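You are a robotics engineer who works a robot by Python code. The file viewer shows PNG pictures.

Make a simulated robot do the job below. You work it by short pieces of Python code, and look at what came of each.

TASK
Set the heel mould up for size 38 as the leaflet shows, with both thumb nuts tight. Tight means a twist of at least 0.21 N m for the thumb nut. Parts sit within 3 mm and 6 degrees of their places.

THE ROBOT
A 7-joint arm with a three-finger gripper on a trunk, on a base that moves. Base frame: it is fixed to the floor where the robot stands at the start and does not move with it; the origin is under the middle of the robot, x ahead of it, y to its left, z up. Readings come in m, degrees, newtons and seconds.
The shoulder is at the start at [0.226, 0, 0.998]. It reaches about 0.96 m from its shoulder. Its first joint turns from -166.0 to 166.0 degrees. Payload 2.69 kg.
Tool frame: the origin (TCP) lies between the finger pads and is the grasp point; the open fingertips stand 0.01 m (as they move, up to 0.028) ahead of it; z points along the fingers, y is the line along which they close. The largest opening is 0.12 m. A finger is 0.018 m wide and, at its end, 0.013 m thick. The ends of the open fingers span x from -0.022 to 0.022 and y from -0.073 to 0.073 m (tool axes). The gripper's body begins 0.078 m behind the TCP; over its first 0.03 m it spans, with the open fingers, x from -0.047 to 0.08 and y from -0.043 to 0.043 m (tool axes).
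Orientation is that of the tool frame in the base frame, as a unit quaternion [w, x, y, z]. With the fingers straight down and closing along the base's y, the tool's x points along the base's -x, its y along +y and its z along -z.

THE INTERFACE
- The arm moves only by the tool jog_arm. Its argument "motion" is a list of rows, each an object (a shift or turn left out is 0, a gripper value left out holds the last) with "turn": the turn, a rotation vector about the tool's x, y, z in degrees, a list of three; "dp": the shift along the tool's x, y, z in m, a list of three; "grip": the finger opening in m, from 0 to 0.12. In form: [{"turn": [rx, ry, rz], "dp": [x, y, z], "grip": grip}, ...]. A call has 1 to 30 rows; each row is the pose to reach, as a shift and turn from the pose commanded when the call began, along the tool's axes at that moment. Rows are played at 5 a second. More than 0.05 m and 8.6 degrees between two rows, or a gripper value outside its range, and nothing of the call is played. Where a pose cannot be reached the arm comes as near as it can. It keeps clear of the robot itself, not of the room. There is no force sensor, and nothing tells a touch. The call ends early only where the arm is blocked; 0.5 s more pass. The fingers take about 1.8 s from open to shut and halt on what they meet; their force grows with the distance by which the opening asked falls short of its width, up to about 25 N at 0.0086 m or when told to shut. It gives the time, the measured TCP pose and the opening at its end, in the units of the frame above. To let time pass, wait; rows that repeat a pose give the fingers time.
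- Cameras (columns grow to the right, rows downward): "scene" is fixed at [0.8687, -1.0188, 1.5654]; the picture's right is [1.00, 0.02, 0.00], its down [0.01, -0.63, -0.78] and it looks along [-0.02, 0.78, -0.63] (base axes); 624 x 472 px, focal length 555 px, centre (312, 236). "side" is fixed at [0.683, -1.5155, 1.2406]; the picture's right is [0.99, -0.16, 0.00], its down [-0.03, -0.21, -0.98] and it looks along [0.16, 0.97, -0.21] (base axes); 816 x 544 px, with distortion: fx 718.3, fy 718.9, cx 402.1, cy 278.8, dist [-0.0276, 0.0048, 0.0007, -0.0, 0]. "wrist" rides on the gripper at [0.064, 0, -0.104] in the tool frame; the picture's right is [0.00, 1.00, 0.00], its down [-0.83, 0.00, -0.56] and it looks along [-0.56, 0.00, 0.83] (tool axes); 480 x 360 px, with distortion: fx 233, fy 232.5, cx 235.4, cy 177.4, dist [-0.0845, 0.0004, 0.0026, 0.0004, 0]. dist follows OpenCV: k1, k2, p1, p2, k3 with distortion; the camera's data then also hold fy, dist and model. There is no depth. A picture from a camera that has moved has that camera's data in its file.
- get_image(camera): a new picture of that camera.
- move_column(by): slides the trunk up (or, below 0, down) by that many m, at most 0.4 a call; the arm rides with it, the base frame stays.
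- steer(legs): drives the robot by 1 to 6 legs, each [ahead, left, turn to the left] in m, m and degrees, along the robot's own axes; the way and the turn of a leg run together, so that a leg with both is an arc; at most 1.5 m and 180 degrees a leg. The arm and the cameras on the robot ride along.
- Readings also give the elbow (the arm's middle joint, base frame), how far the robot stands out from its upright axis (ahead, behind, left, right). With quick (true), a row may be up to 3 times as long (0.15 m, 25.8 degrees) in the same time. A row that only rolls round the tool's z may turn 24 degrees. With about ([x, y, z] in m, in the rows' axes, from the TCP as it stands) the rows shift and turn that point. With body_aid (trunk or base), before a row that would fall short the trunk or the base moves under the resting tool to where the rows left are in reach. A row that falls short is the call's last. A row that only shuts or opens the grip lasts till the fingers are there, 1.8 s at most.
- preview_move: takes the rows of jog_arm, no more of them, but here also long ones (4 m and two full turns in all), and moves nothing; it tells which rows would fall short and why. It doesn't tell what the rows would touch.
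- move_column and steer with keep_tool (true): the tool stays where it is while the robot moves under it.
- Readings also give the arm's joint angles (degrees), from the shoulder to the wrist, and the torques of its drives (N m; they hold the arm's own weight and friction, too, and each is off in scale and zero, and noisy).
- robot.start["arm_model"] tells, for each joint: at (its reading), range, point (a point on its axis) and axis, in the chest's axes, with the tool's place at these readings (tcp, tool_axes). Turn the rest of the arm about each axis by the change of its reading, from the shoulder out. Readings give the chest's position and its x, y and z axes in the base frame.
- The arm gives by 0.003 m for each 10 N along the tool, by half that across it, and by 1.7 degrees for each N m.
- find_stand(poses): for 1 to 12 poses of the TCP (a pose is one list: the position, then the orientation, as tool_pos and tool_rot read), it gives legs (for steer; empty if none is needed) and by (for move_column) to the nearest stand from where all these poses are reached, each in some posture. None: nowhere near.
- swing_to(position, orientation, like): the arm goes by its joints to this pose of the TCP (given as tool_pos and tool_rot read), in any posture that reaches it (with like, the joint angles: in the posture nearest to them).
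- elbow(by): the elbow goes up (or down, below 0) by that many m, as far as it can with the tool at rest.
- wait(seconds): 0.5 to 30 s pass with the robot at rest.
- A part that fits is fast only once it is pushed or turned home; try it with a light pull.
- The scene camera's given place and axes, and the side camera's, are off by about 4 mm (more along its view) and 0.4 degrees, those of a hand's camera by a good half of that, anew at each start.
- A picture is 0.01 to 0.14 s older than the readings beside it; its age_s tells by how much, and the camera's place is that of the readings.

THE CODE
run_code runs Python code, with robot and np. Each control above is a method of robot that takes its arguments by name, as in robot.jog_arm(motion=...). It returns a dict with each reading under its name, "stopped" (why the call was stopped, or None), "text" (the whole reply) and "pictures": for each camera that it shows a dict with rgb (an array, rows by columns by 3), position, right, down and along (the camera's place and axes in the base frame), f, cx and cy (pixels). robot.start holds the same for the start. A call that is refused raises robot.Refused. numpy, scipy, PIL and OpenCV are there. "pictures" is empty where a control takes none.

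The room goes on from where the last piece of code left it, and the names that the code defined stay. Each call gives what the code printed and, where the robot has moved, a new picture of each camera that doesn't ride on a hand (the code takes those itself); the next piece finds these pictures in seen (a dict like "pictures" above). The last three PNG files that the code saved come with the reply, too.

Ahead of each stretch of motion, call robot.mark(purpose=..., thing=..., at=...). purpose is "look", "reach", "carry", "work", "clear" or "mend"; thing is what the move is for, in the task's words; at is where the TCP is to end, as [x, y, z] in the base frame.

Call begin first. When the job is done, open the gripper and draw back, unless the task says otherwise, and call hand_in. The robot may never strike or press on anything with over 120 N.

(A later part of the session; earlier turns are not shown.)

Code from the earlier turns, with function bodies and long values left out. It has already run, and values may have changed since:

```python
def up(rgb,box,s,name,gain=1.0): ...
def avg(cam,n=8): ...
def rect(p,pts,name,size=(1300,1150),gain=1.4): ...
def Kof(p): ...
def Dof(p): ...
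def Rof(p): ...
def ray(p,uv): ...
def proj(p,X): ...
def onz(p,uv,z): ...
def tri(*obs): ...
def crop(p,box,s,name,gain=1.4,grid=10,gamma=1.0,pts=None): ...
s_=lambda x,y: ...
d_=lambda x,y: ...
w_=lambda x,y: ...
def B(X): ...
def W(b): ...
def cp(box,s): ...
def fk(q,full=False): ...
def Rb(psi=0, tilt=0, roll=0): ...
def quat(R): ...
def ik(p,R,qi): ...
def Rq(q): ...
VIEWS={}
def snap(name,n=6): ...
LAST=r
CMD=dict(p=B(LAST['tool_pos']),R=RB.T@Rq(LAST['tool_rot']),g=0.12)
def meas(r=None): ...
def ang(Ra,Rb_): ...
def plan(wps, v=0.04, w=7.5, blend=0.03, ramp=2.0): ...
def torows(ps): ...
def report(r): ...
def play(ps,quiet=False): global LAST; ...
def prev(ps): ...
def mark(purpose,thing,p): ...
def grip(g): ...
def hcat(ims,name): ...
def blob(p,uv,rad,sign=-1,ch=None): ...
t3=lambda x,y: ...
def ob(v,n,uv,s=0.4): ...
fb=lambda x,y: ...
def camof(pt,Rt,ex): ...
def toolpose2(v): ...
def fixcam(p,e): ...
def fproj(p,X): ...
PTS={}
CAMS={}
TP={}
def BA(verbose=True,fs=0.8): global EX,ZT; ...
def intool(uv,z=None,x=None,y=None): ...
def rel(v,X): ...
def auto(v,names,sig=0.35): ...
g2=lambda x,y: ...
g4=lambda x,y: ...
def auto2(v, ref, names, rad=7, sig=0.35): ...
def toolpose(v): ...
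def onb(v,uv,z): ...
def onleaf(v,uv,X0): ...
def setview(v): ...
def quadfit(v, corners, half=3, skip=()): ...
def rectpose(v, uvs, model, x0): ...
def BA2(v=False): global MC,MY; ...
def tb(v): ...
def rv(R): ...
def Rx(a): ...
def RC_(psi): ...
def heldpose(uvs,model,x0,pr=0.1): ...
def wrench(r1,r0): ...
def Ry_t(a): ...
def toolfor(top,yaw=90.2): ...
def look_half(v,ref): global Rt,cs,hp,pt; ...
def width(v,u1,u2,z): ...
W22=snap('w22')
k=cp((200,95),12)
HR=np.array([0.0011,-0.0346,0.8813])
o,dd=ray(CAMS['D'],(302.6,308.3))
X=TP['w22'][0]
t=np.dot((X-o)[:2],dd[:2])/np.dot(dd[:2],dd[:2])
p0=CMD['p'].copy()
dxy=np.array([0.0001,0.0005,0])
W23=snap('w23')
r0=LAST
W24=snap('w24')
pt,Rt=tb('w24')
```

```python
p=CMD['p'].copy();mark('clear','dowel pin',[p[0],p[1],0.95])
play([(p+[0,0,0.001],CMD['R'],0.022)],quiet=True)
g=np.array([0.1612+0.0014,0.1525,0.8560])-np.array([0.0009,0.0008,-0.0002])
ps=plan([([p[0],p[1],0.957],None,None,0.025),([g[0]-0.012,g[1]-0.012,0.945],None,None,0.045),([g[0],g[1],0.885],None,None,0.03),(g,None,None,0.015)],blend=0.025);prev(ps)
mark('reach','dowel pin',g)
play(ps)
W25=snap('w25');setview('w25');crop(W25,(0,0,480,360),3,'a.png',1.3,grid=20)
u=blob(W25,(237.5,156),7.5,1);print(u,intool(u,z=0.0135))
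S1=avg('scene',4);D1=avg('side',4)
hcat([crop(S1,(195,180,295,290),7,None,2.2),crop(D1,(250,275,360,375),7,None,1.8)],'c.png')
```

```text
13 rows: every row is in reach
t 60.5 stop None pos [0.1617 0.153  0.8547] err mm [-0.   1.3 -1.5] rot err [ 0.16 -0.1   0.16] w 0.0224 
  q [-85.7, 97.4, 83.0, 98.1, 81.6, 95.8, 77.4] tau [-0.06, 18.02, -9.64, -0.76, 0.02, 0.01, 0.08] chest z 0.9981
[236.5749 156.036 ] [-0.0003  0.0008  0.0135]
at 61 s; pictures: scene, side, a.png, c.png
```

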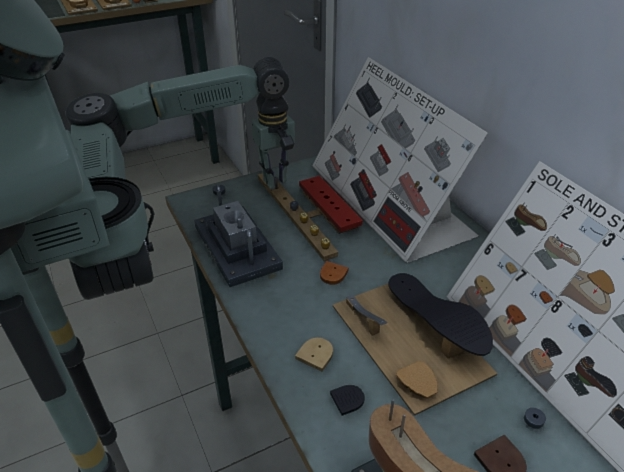

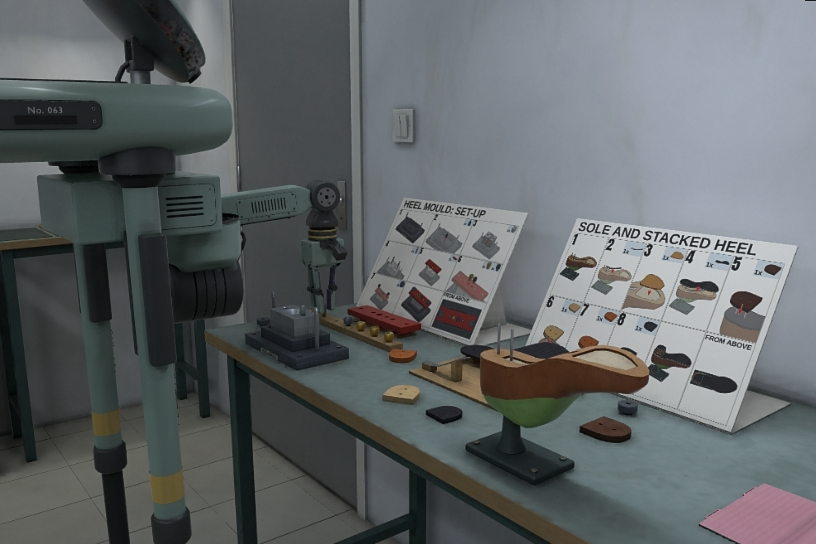

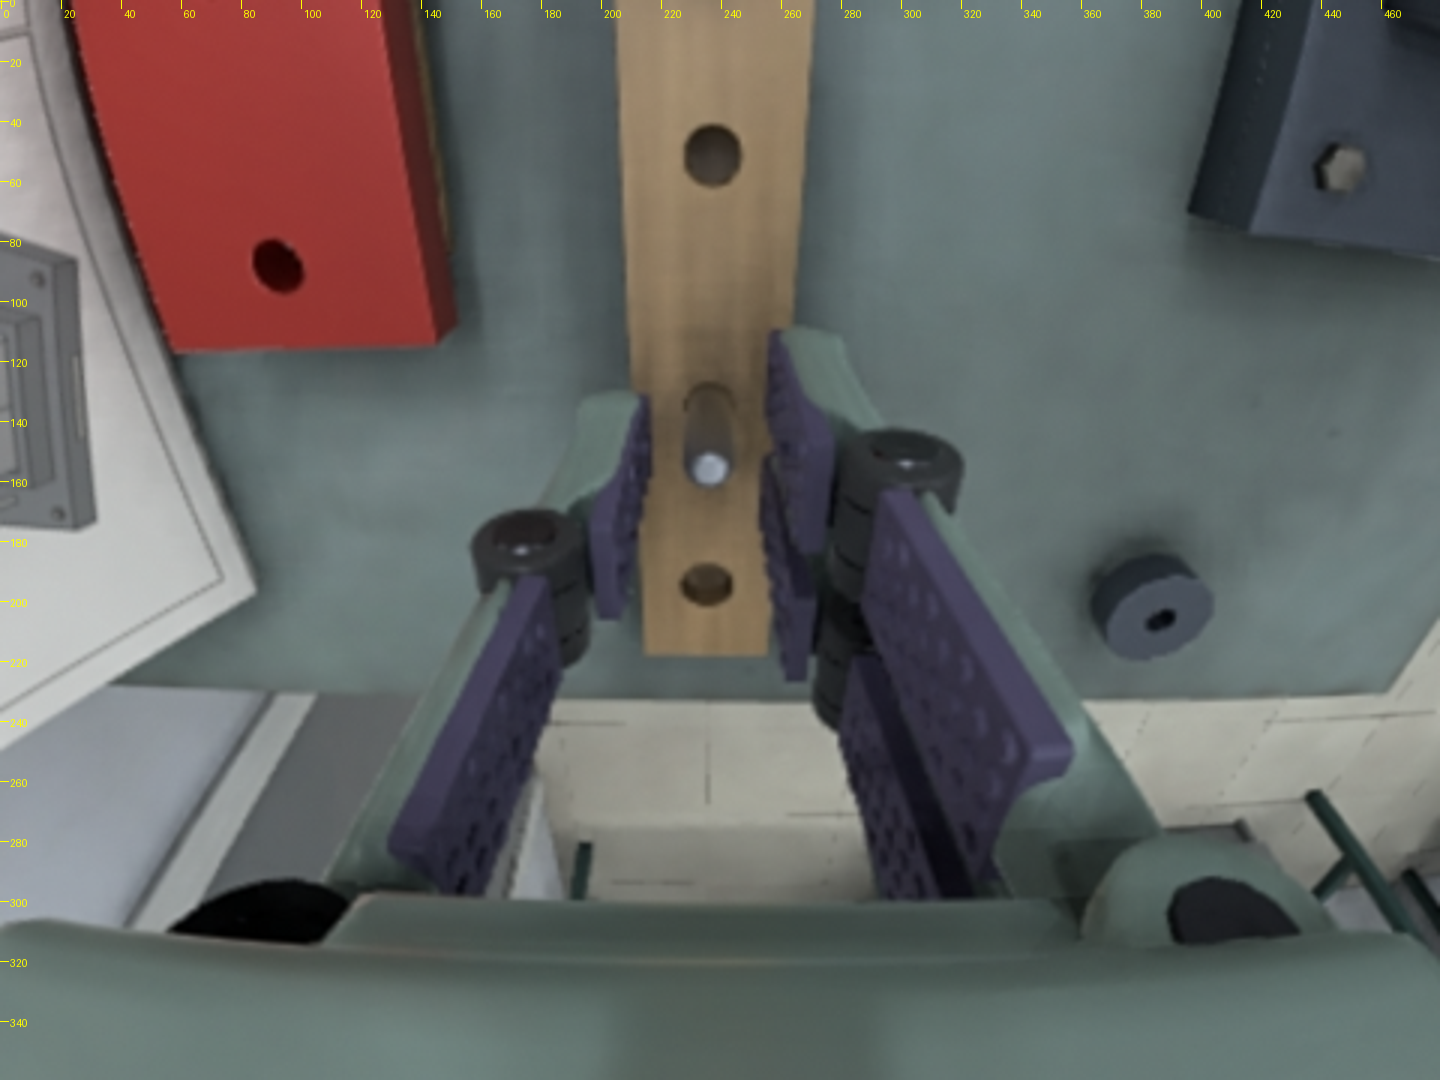

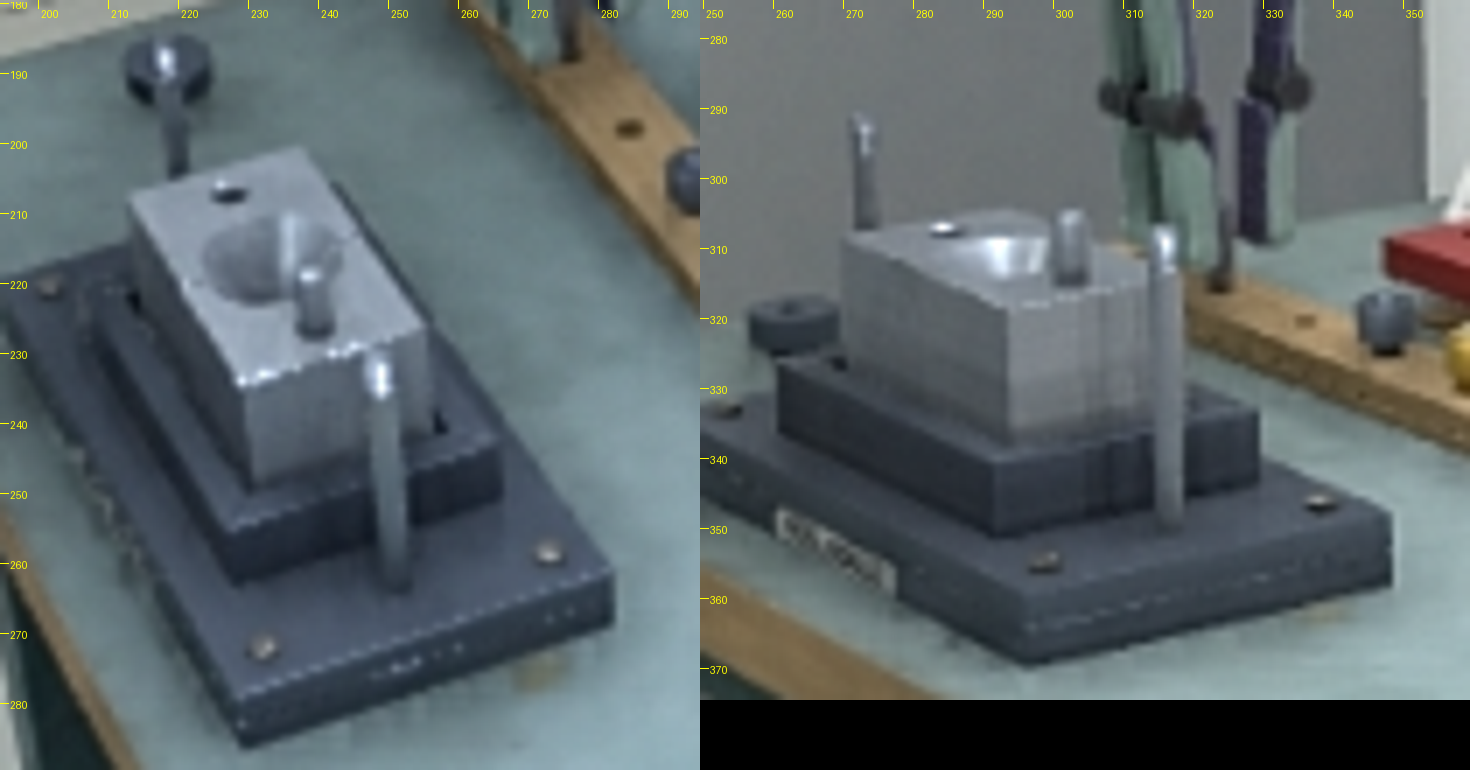

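```python
p0=CMD['p']+[0.0005,0,0];play([(p0,CMD['R'],0.022),(p0,CMD['R'],0.0)])
assert 0.006<LAST['width']<0.009
tg=np.array([0.0022+0.0014,0.0384-0.0005,0.946])-np.array([0.0004,0.0006,-0.0004])
mark('carry','dowel pin',[0.0036,0.038,0.914])
ps=plan([(p0+[0,0,0.03],None,None,0.018),(p0+[-0.02,-0.015,0.108],None,None,0.035),([0.014,0.044,0.968],None,None,0.04),(tg,None,None,0.02)],blend=0.025)
play(ps)
W26=snap('w26');setview('w26');crop(W26,(0,0,480,360),3,'a.png',1.3,grid=20);crop(W26,(200,95,275,175),12,'b.png',1.4,grid=5)
auto2('w26','w22',['dark','pl0','pl1','pl2','pl3','nut1','stL']);BA2();pt,Rt=tb('w26');print(pt,rv(Rt),'off',pt-CMD['p'])
```

```text
t 61.4 stop None pos [0.1624 0.152  0.8565] err mm [0.2 0.3 0.3] rot err [ 0.16 -0.1   0.16] w 0.0076 
  q [-85.5, 97.4, 83.0, 98.0, 81.6, 95.8, 77.4] tau [0.32, 17.69, -9.6, -0.71, 0.07, 0.05, 0.1] chest z 0.9981
t 63.9 stop None pos [0.0027 0.0372 0.9462] err mm [-0.5 -0.1 -0.2] rot err [ 0.16 -0.1   0.16] w 0.0072 
  q [-106.7, 106.4, 64.3, 129.6, 60.8, 98.1, 61.9] tau [0.06, 11.46, -7.24, -3.57, 0.05, -0.04, 0.12] chest z 0.9979
  dark [ 77. 119.] [-0.25 -1.25] 0.89 
  pl0 [ 37. 173.] [-0.25 -0.25] 0.98 
  pl1 [ 19. 135.] [-0.25 -0.5 ] 0.99 
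  nut1 [210. 225.] [-0.5 -1.5] 0.42 skipped
  stL [236. 197.] [-0.25 -0.5 ] 0.68 skipped
EX mm [-2.217   0.0359  3.7571] deg [ 0.1751 -0.0888 -0.4412] sd [0.2414 0.1981 0.829 ] [0.0552 0.06   0.0686] tips [0.0092 0.0279 0.0002] rms 0.5376019116591237
mould centre [0.0018 0.0023 0.8237] yaw 0.25
[0.003  0.038  0.9465] [ 0.02 -0.05 90.33] off [-0.0002  0.0007  0.0001]
at 64 s; pictures: scene, side, a.png, b.png
```

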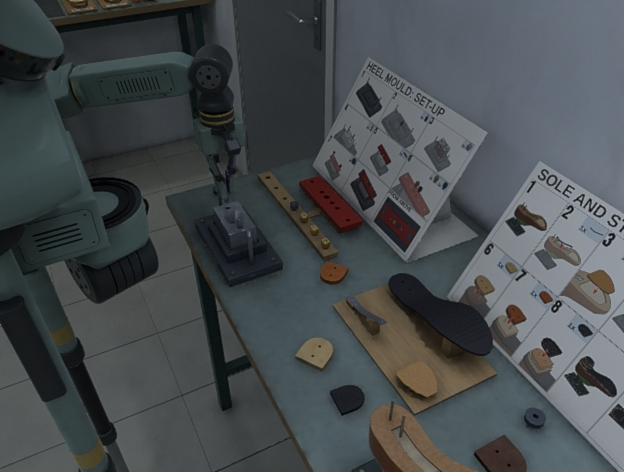

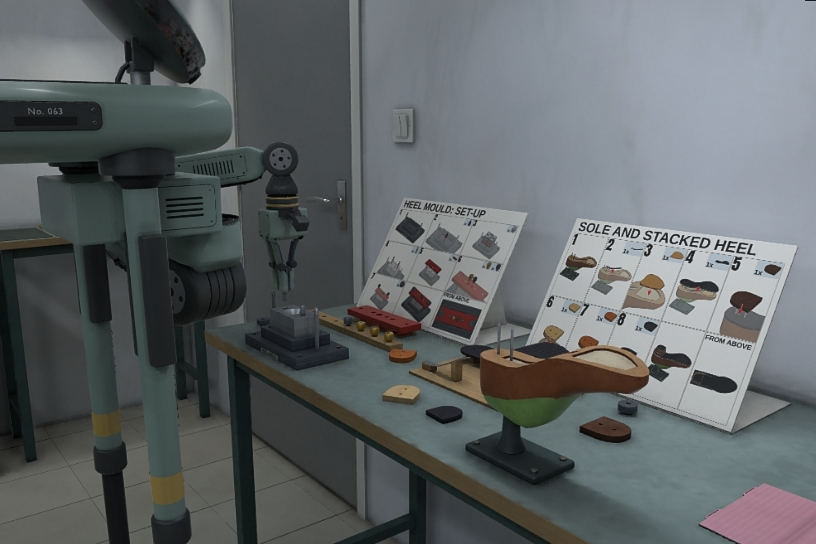

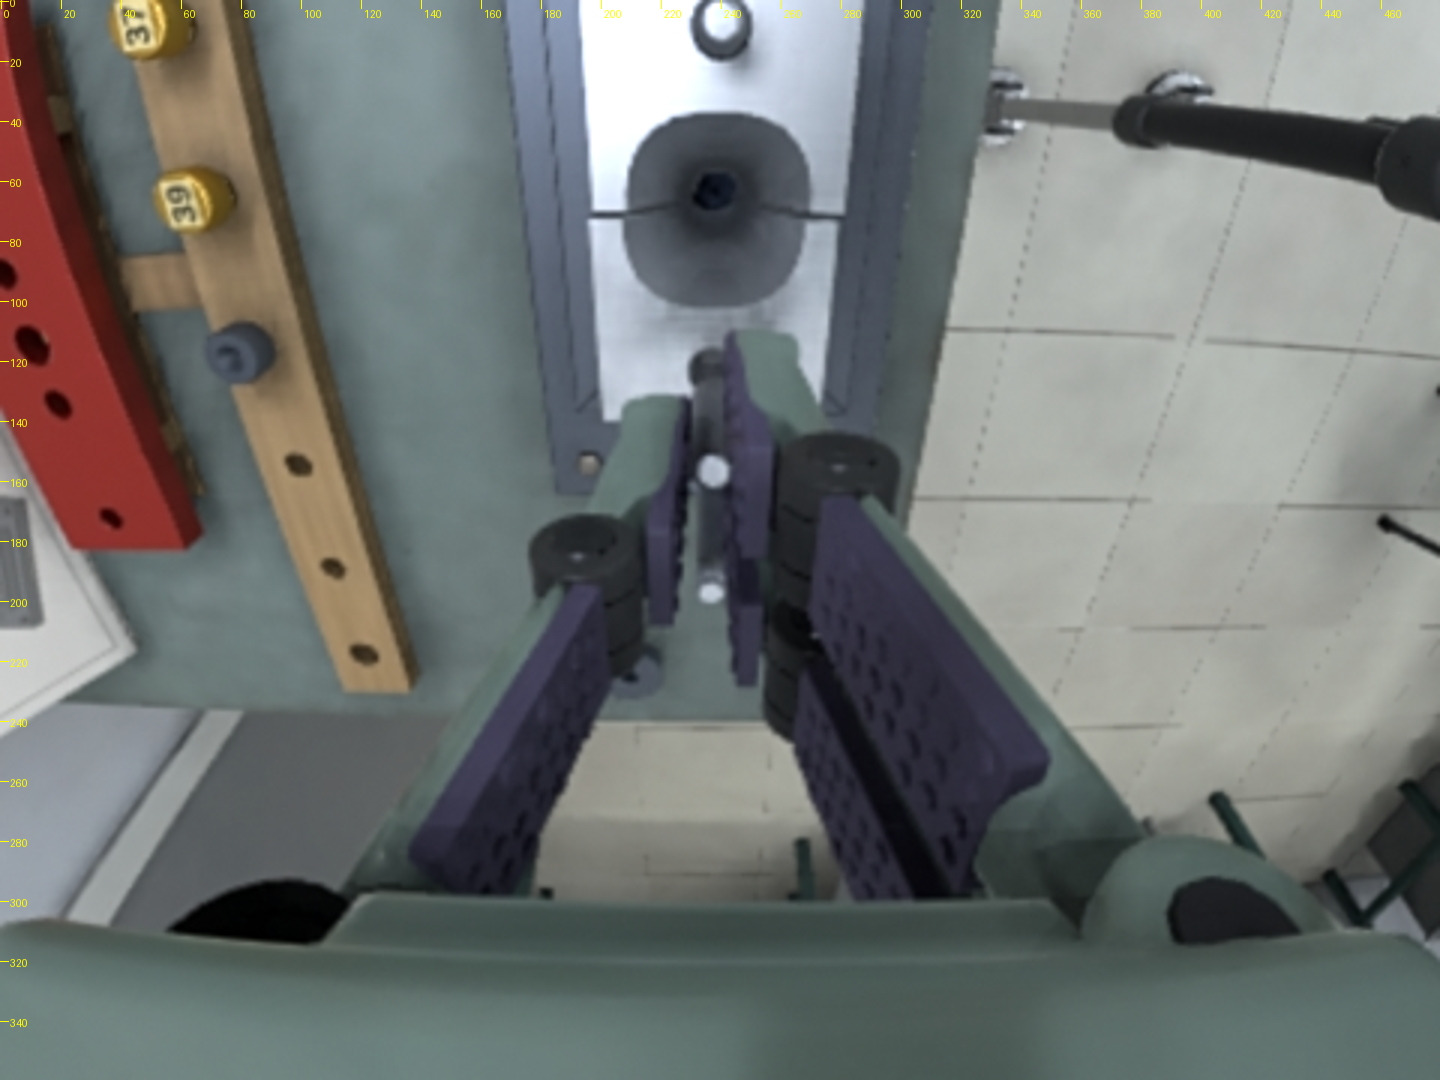

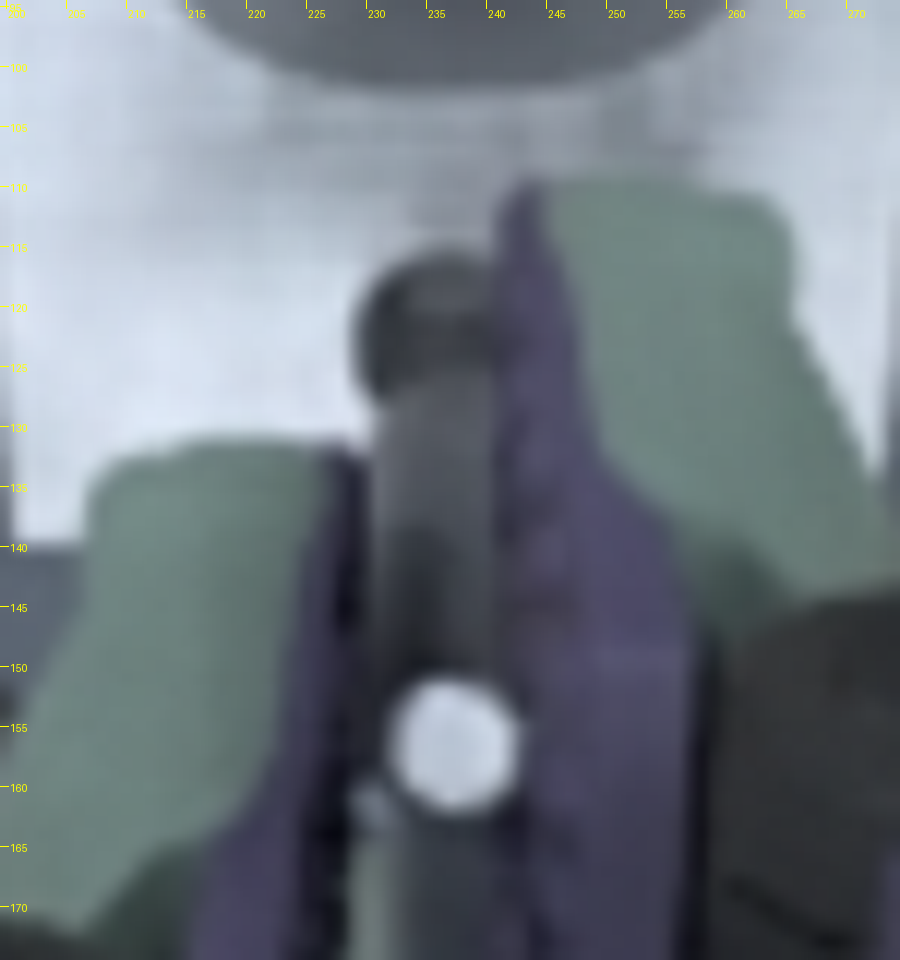

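```python
r0=LAST;p0=CMD['p'].copy();dxy=np.array([0.0002,0.0,0])
play(plan([(p0+dxy+[0,0,-0.010],None,None,0.006),(p0+dxy+[0,0,-0.018],None,None,0.004),(p0+dxy+[0,0,-0.0335],None,None,0.006)],ramp=1,blend=0.002))
print(wrench(LAST,r0))
W27=snap('w27');setview('w27');auto2('w27','w26',['dark','pl0','stL','scBL']);BA2();pt,Rt=tb('w27');print(pt,rv(Rt),'off',pt-CMD['p'])
crop(W27,(0,0,480,360),3,'a.png',1.3,grid=20);print(blob(W26,(237.7,156.5),7,1),blob(W27,(237.7,156.5),7,1))
```

```text
t 65.8 stop None pos [0.0035 0.0383 0.9141] err mm [0.1 1.  1.2] rot err [ 0.16 -0.1   0.16] w 0.0072 
  q [-106.9, 104.6, 68.8, 132.5, 65.0, 95.0, 61.3] tau [0.57, 11.41, -5.3, -2.37, -0.02, -0.13, 0.13] chest z 0.9995
(array([-1.4828,  1.5223,  6.2158]), array([-0.2655, -0.3088,  0.0079]))
  dark [ 56. 131.] [0.75 0.25] 0.95 
  pl0 [ 18. 188.] [1.   0.75] 0.99 
  stL [236. 227.] [0.75 1.5 ] 0.9 
  scBL [191. 169.] [0.75 0.5 ] 0.15 skipped
EX mm [-2.1717  0.0633  3.6952] deg [ 0.1823 -0.0881 -0.4381] sd [0.2399 0.1962 0.828 ] [0.0546 0.0597 0.0683] tips [0.0092 0.028  0.0002] rms 0.5419626603146943
mould centre [0.0018 0.0023 0.8238] yaw 0.25
[0.0035 0.0381 0.9138] [-0.13 -0.13 90.28] off [0.0001 0.0008 0.0009]
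[237.5493 156.6234] [237.5322 156.6477]
at 66 s; pictures: scene, side, a.png
```

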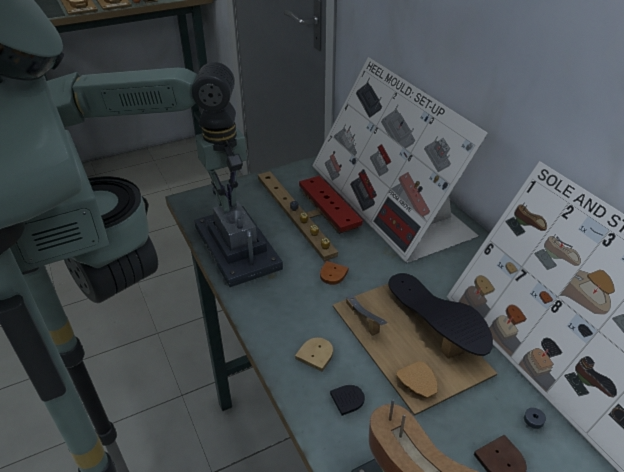

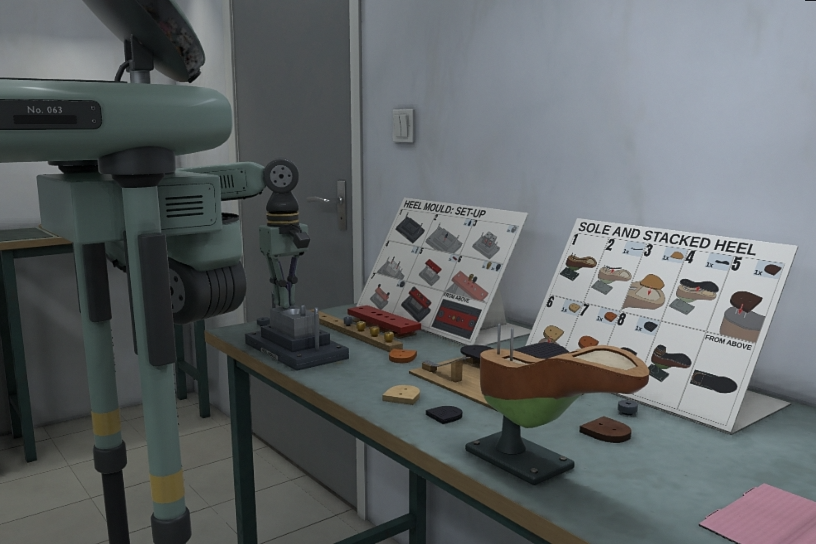

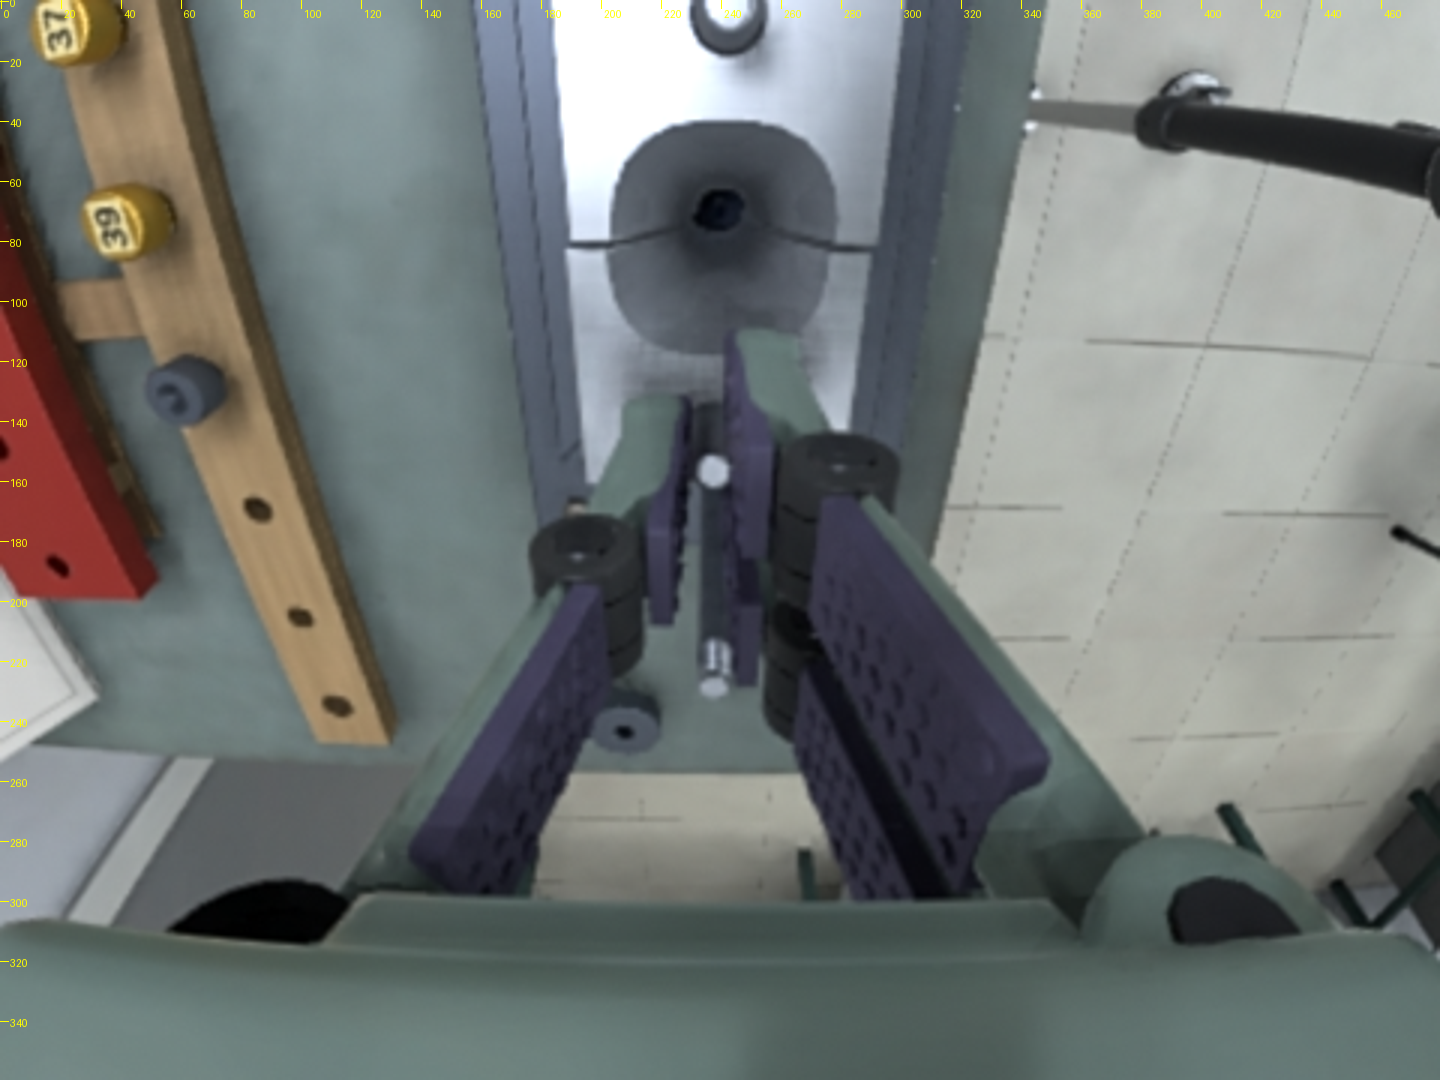

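```python
print('strip',B(tri((CAMS['w20'],t3(480,95)),(CAMS['w26'],t3(133,310)),(CAMS['w27'],t3(76,340)))[0]))
print('plate bottom corner',B(tri((CAMS['w20'],t3(521,470)),(CAMS['w25'],t3(456,324)),(CAMS['w27'],t3(157,580)))[0]),'top',B(tri((CAMS['w20'],t3(511,492)),(CAMS['w25'],t3(438,344)),(CAMS['w27'],t3(140,598)))[0]))
PL=np.array([PTS['pl%d'%i] for i in range(6)]);print(PL)
pc=(PL[0]+PL[5]+PL[1]+PL[4])/4;print(pc)
p=CMD['p'].copy();mark('clear','dowel pin',[p[0],p[1],0.95])
play([(p+[0,0,0.001],CMD['R'],0.024)],quiet=True)
g=np.array([pc[0],pc[1],0.8445])-np.array([0.0005,0.0008,-0.0004])
ps=plan([([p[0],p[1],0.957],None,None,0.025),([g[0]-0.03,g[1],0.94],None,0.064,0.045),([g[0],g[1],0.885],None,0.066,0.03),(g,None,None,0.014)],blend=0.025);prev(ps)
mark('reach','top plate',g)
play(ps)
W28=snap('w28');setview('w28');crop(W28,(0,0,480,360),3,'a.png',1.3,grid=20)
S1=avg('scene',4);D1=avg('side',4)
hcat([crop(S1,(195,180,295,290),7,None,2.2),crop(D1,(330,275,430,375),7,None,1.6)],'c.png')
```

```text
strip [0.2153 0.0424 0.8035]
plate bottom corner [0.2133 0.1337 0.8163] top [0.2138 0.1345 0.8266]
[[ 0.2414  0.1189  0.8276]
 [ 0.2414  0.0689  0.8277]
 [ 0.2415  0.0457  0.8273]
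 [ 0.2413  0.0197  0.8277]
 [ 0.2417 -0.0032  0.8274]
 [ 0.2419 -0.0534  0.8273]]
[0.2416 0.0328 0.8275]
13 rows: every row is in reach
t 69.5 stop None pos [0.2421 0.032  0.8443] err mm [ 1.   0.1 -0.6] rot err [ 0.28 -0.29  0.01] w 0.065 
  q [-69.0, 103.4, 90.2, 96.2, 76.9, 88.2, 63.7] tau [-0.08, 17.97, -9.43, -1.52, 0.15, 0.0, 0.06] chest z 0.9973
at 70 s; pictures: scene, side, a.png, c.png
```

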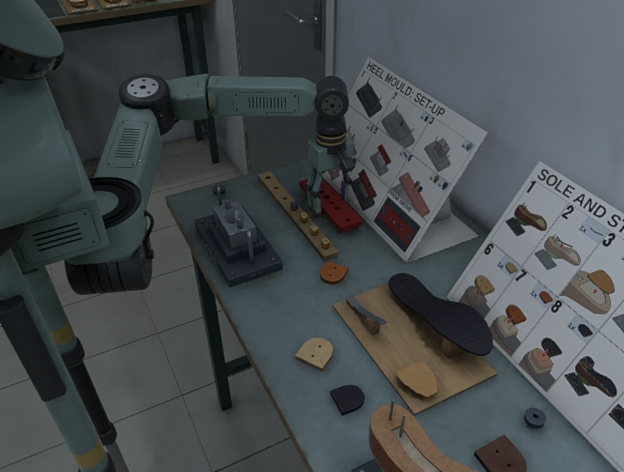

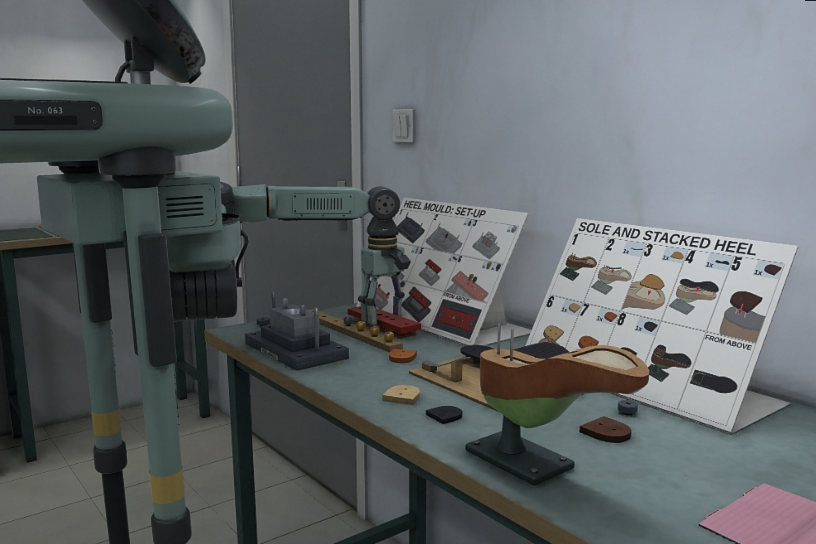

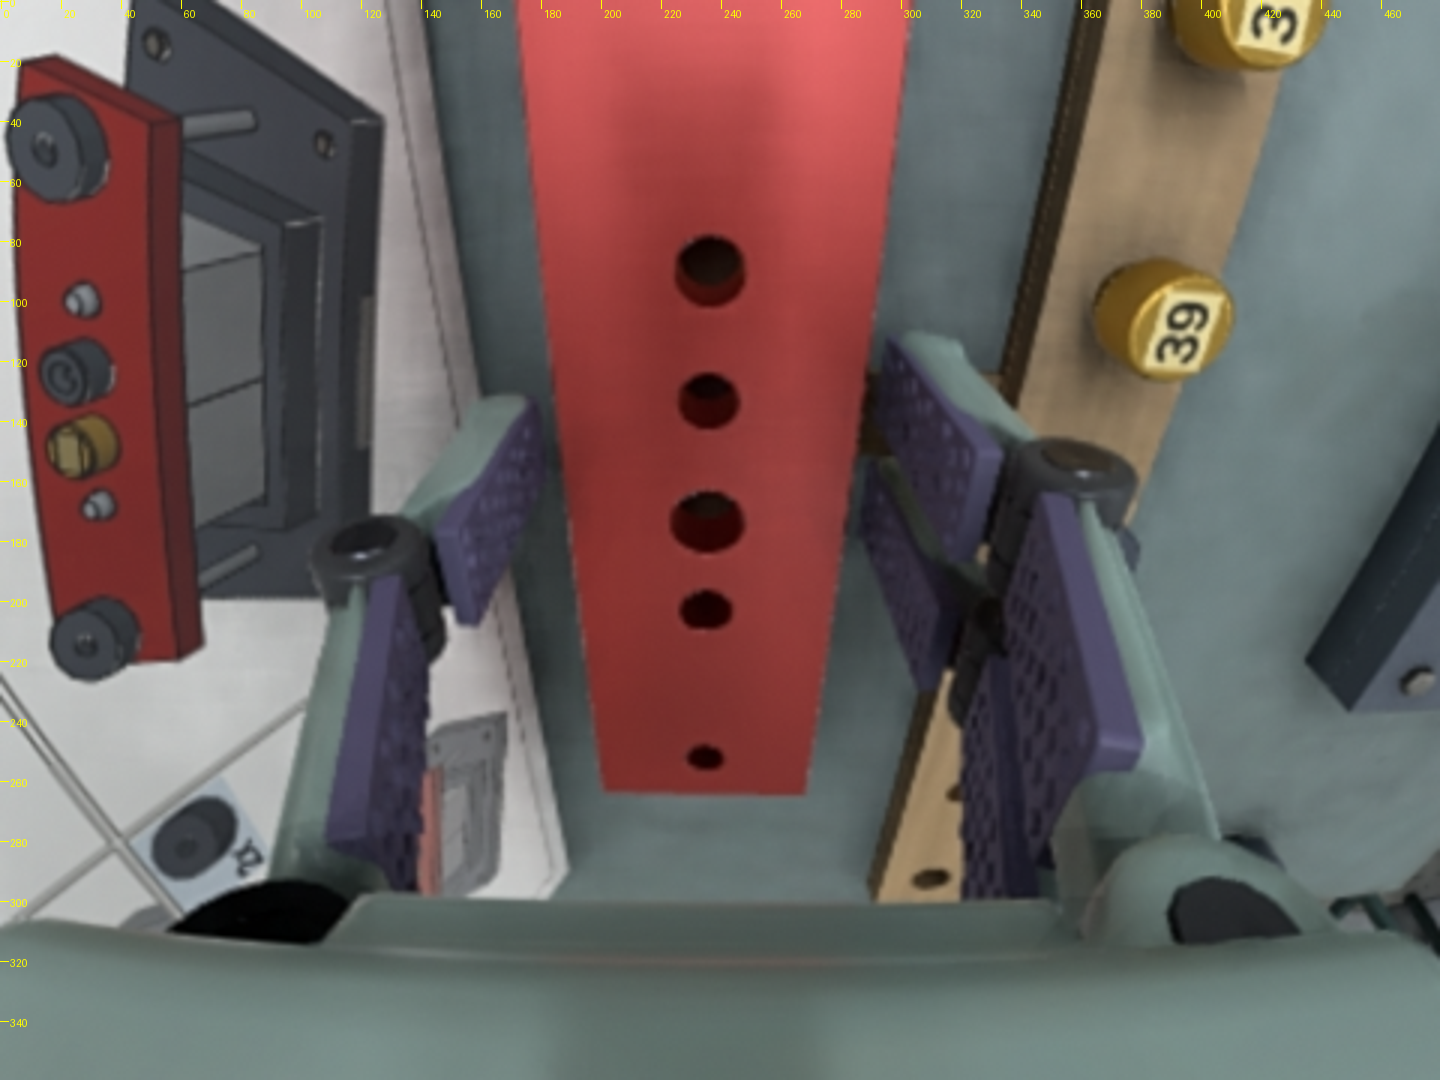

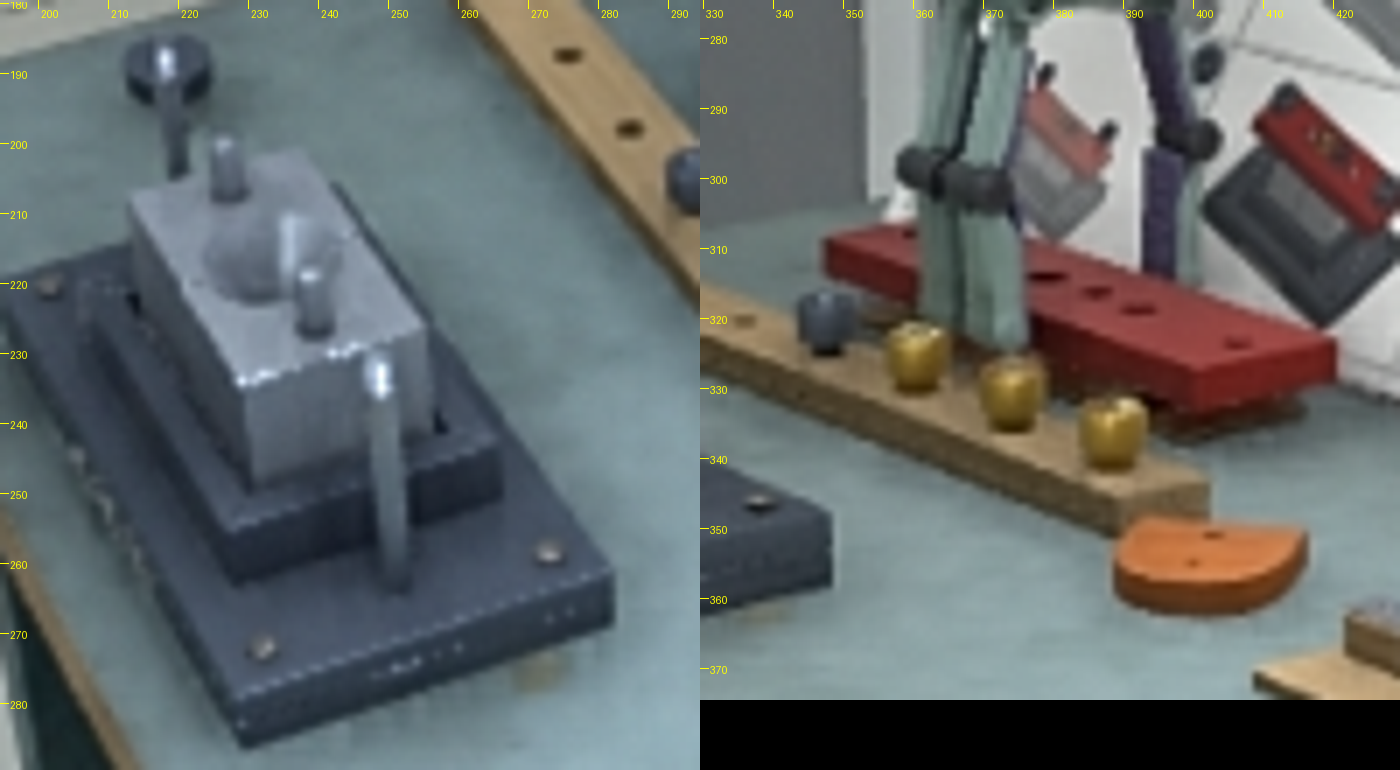

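```python
def holes(v,cam=None,pts=None):
    out=[]
    for i,r_ in zip(range(5),[.0052,.0058,.0075,.0055,.0058]):
        X=pts[i];uv=proj(cam,X)[0];dz=np.dot(X-cam['position'],cam['along']);out.append(blob(VIEWS[v],uv,r_*233/dz*1.25+1,-1,0))
    return np.array(out)
hs=holes('w28',CAMS['w28'],W(PL))
for i in range(5): ob('w28','pl%d'%i,hs[i],.3)
ob('w28','scBL',t3(1418,681),.6)
BA2();pt,Rt=tb('w28');print(pt,rv(Rt),'off',pt-CMD['p'])
PL=np.array([PTS['pl%d'%i] for i in range(6)]);PT_=np.array([rel('w28',x) for x in PL]);print(PT_)
grip(0.0)
W29=snap('w29');c0=camof(np.zeros(3),np.eye(3),EX);hs2=holes('w29',c0,PT_);print(hs2-hs)
crop(W29,(140,0,340,280),4,'a.png',1.3,grid=10,pts=hs2)
```

```text
EX mm [-2.2064  0.0981  3.7456] deg [ 0.1909 -0.0856 -0.4258] sd [0.2344 0.1932 0.8264] [0.0537 0.0584 0.0636] tips [0.0092 0.0279 0.0002] rms 0.5403069379458572
mould centre [0.0018 0.0023 0.8237] yaw 0.23
[0.2418 0.0314 0.8448] [-0.14 -0.26 90.21] off [ 0.0007 -0.0006 -0.0001]
[[-0.0875  0.0001  0.0173]
 [-0.0375  0.0002  0.0173]
 [-0.0144  0.0002  0.0175]
 [ 0.0117  0.0003  0.0173]
 [ 0.0349  0.0003  0.0173]
 [ 0.0849  0.0002  0.0174]]
t 70.6 stop None pos [0.2411 0.032  0.8456] err mm [ 0.  -0.   0.7] rot err [ 0.14 -0.51 -0.15] w 0.0559 
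  q [-69.2, 103.4, 90.1, 96.4, 76.9, 88.1, 63.7] tau [0.99, 18.0, -9.14, -2.1, -0.03, 0.29, 0.13] chest z 0.9973
[[-0.666  -0.8826]
 [-0.2284 -0.6   ]
 [-0.3294 -1.0617]
 [-0.1932 -1.2335]
 [-0.1731 -1.1191]]
at 71 s; pictures: scene, side, a.png
```

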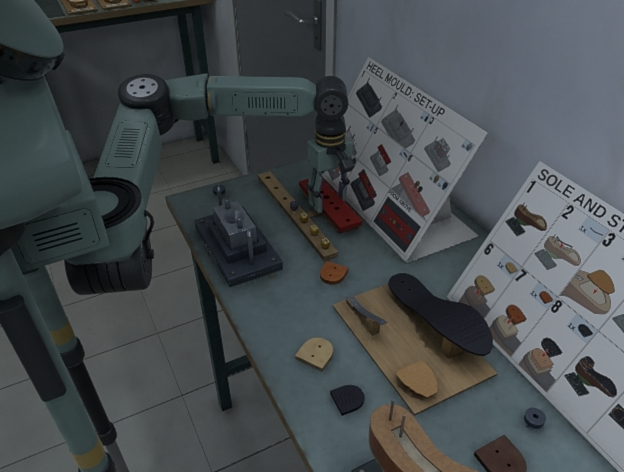

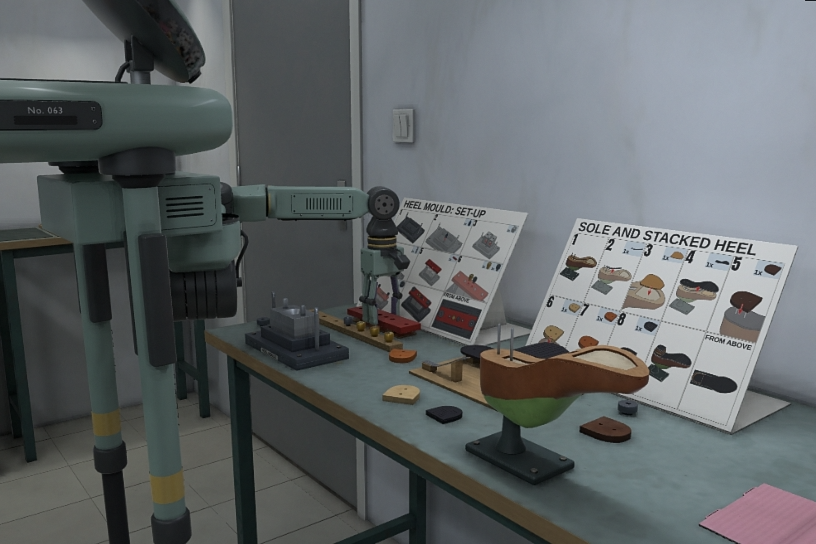

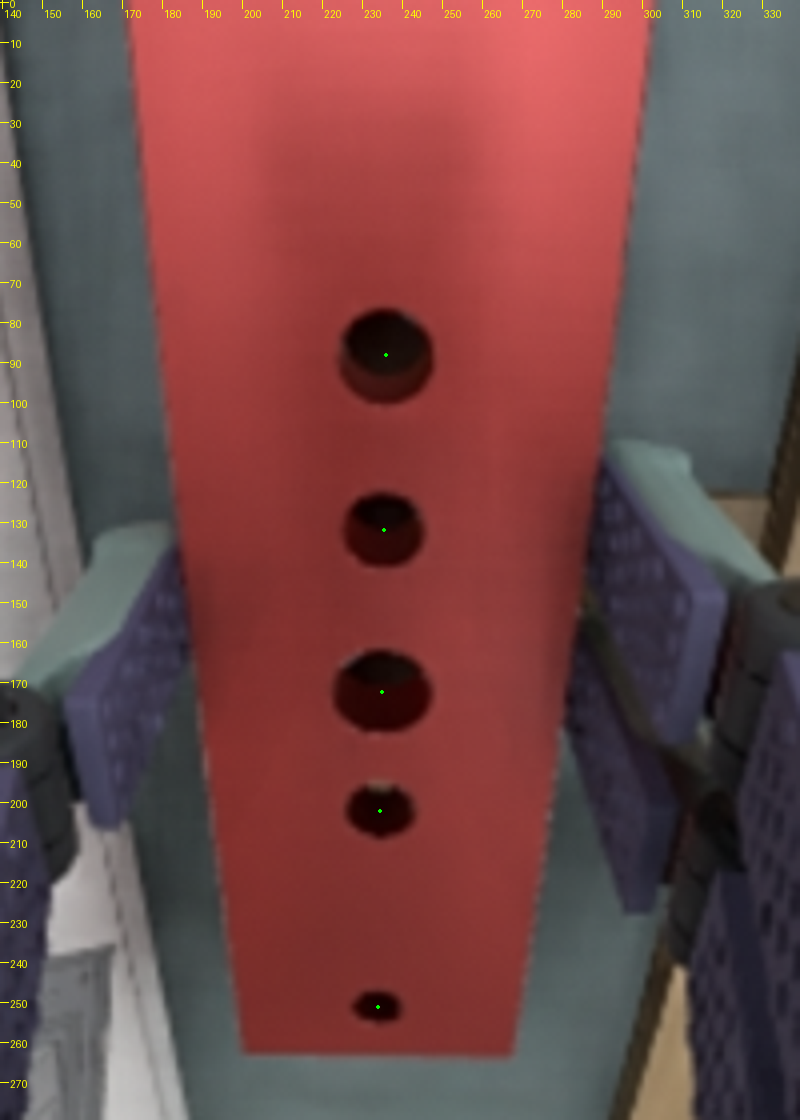

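```python
p0=CMD['p'].copy();tg=np.array([0.0020,0.0014,0.944])-np.array([0.0003,0.0008,-0.0004])
mark('carry','top plate',[0.002,0.0014,0.911])
ps=plan([(p0+[0,0,0.025],None,None,0.012),(p0+[-0.04,-0.005,0.118],None,None,0.03),([0.012,0.002,0.968],None,None,0.035),(tg,None,None,0.015)],blend=0.025);prev(ps)
play(ps)
W30=snap('w30');setview('w30');crop(W30,(0,0,480,360),3,'a.png',1.3,grid=20)
S1=avg('scene',4);D1=avg('side',4)
hcat([crop(S1,(185,160,295,290),6,None,2.2),crop(D1,(240,265,360,375),7,None,1.8)],'c.png')
```

```text
15 rows: every row is in reach
t 73.9 stop None pos [0.0009 0.0011 0.943 ] err mm [-0.8  0.5 -1.4] rot err [0.24 0.22 0.01] w 0.0559 
  q [-104.2, 107.9, 63.0, 133.3, 58.4, 96.1, 55.6] tau [0.07, 11.15, -7.94, -5.09, 0.1, -0.01, 0.14] chest z 0.9964
at 74 s; pictures: scene, side, a.png, c.png
```

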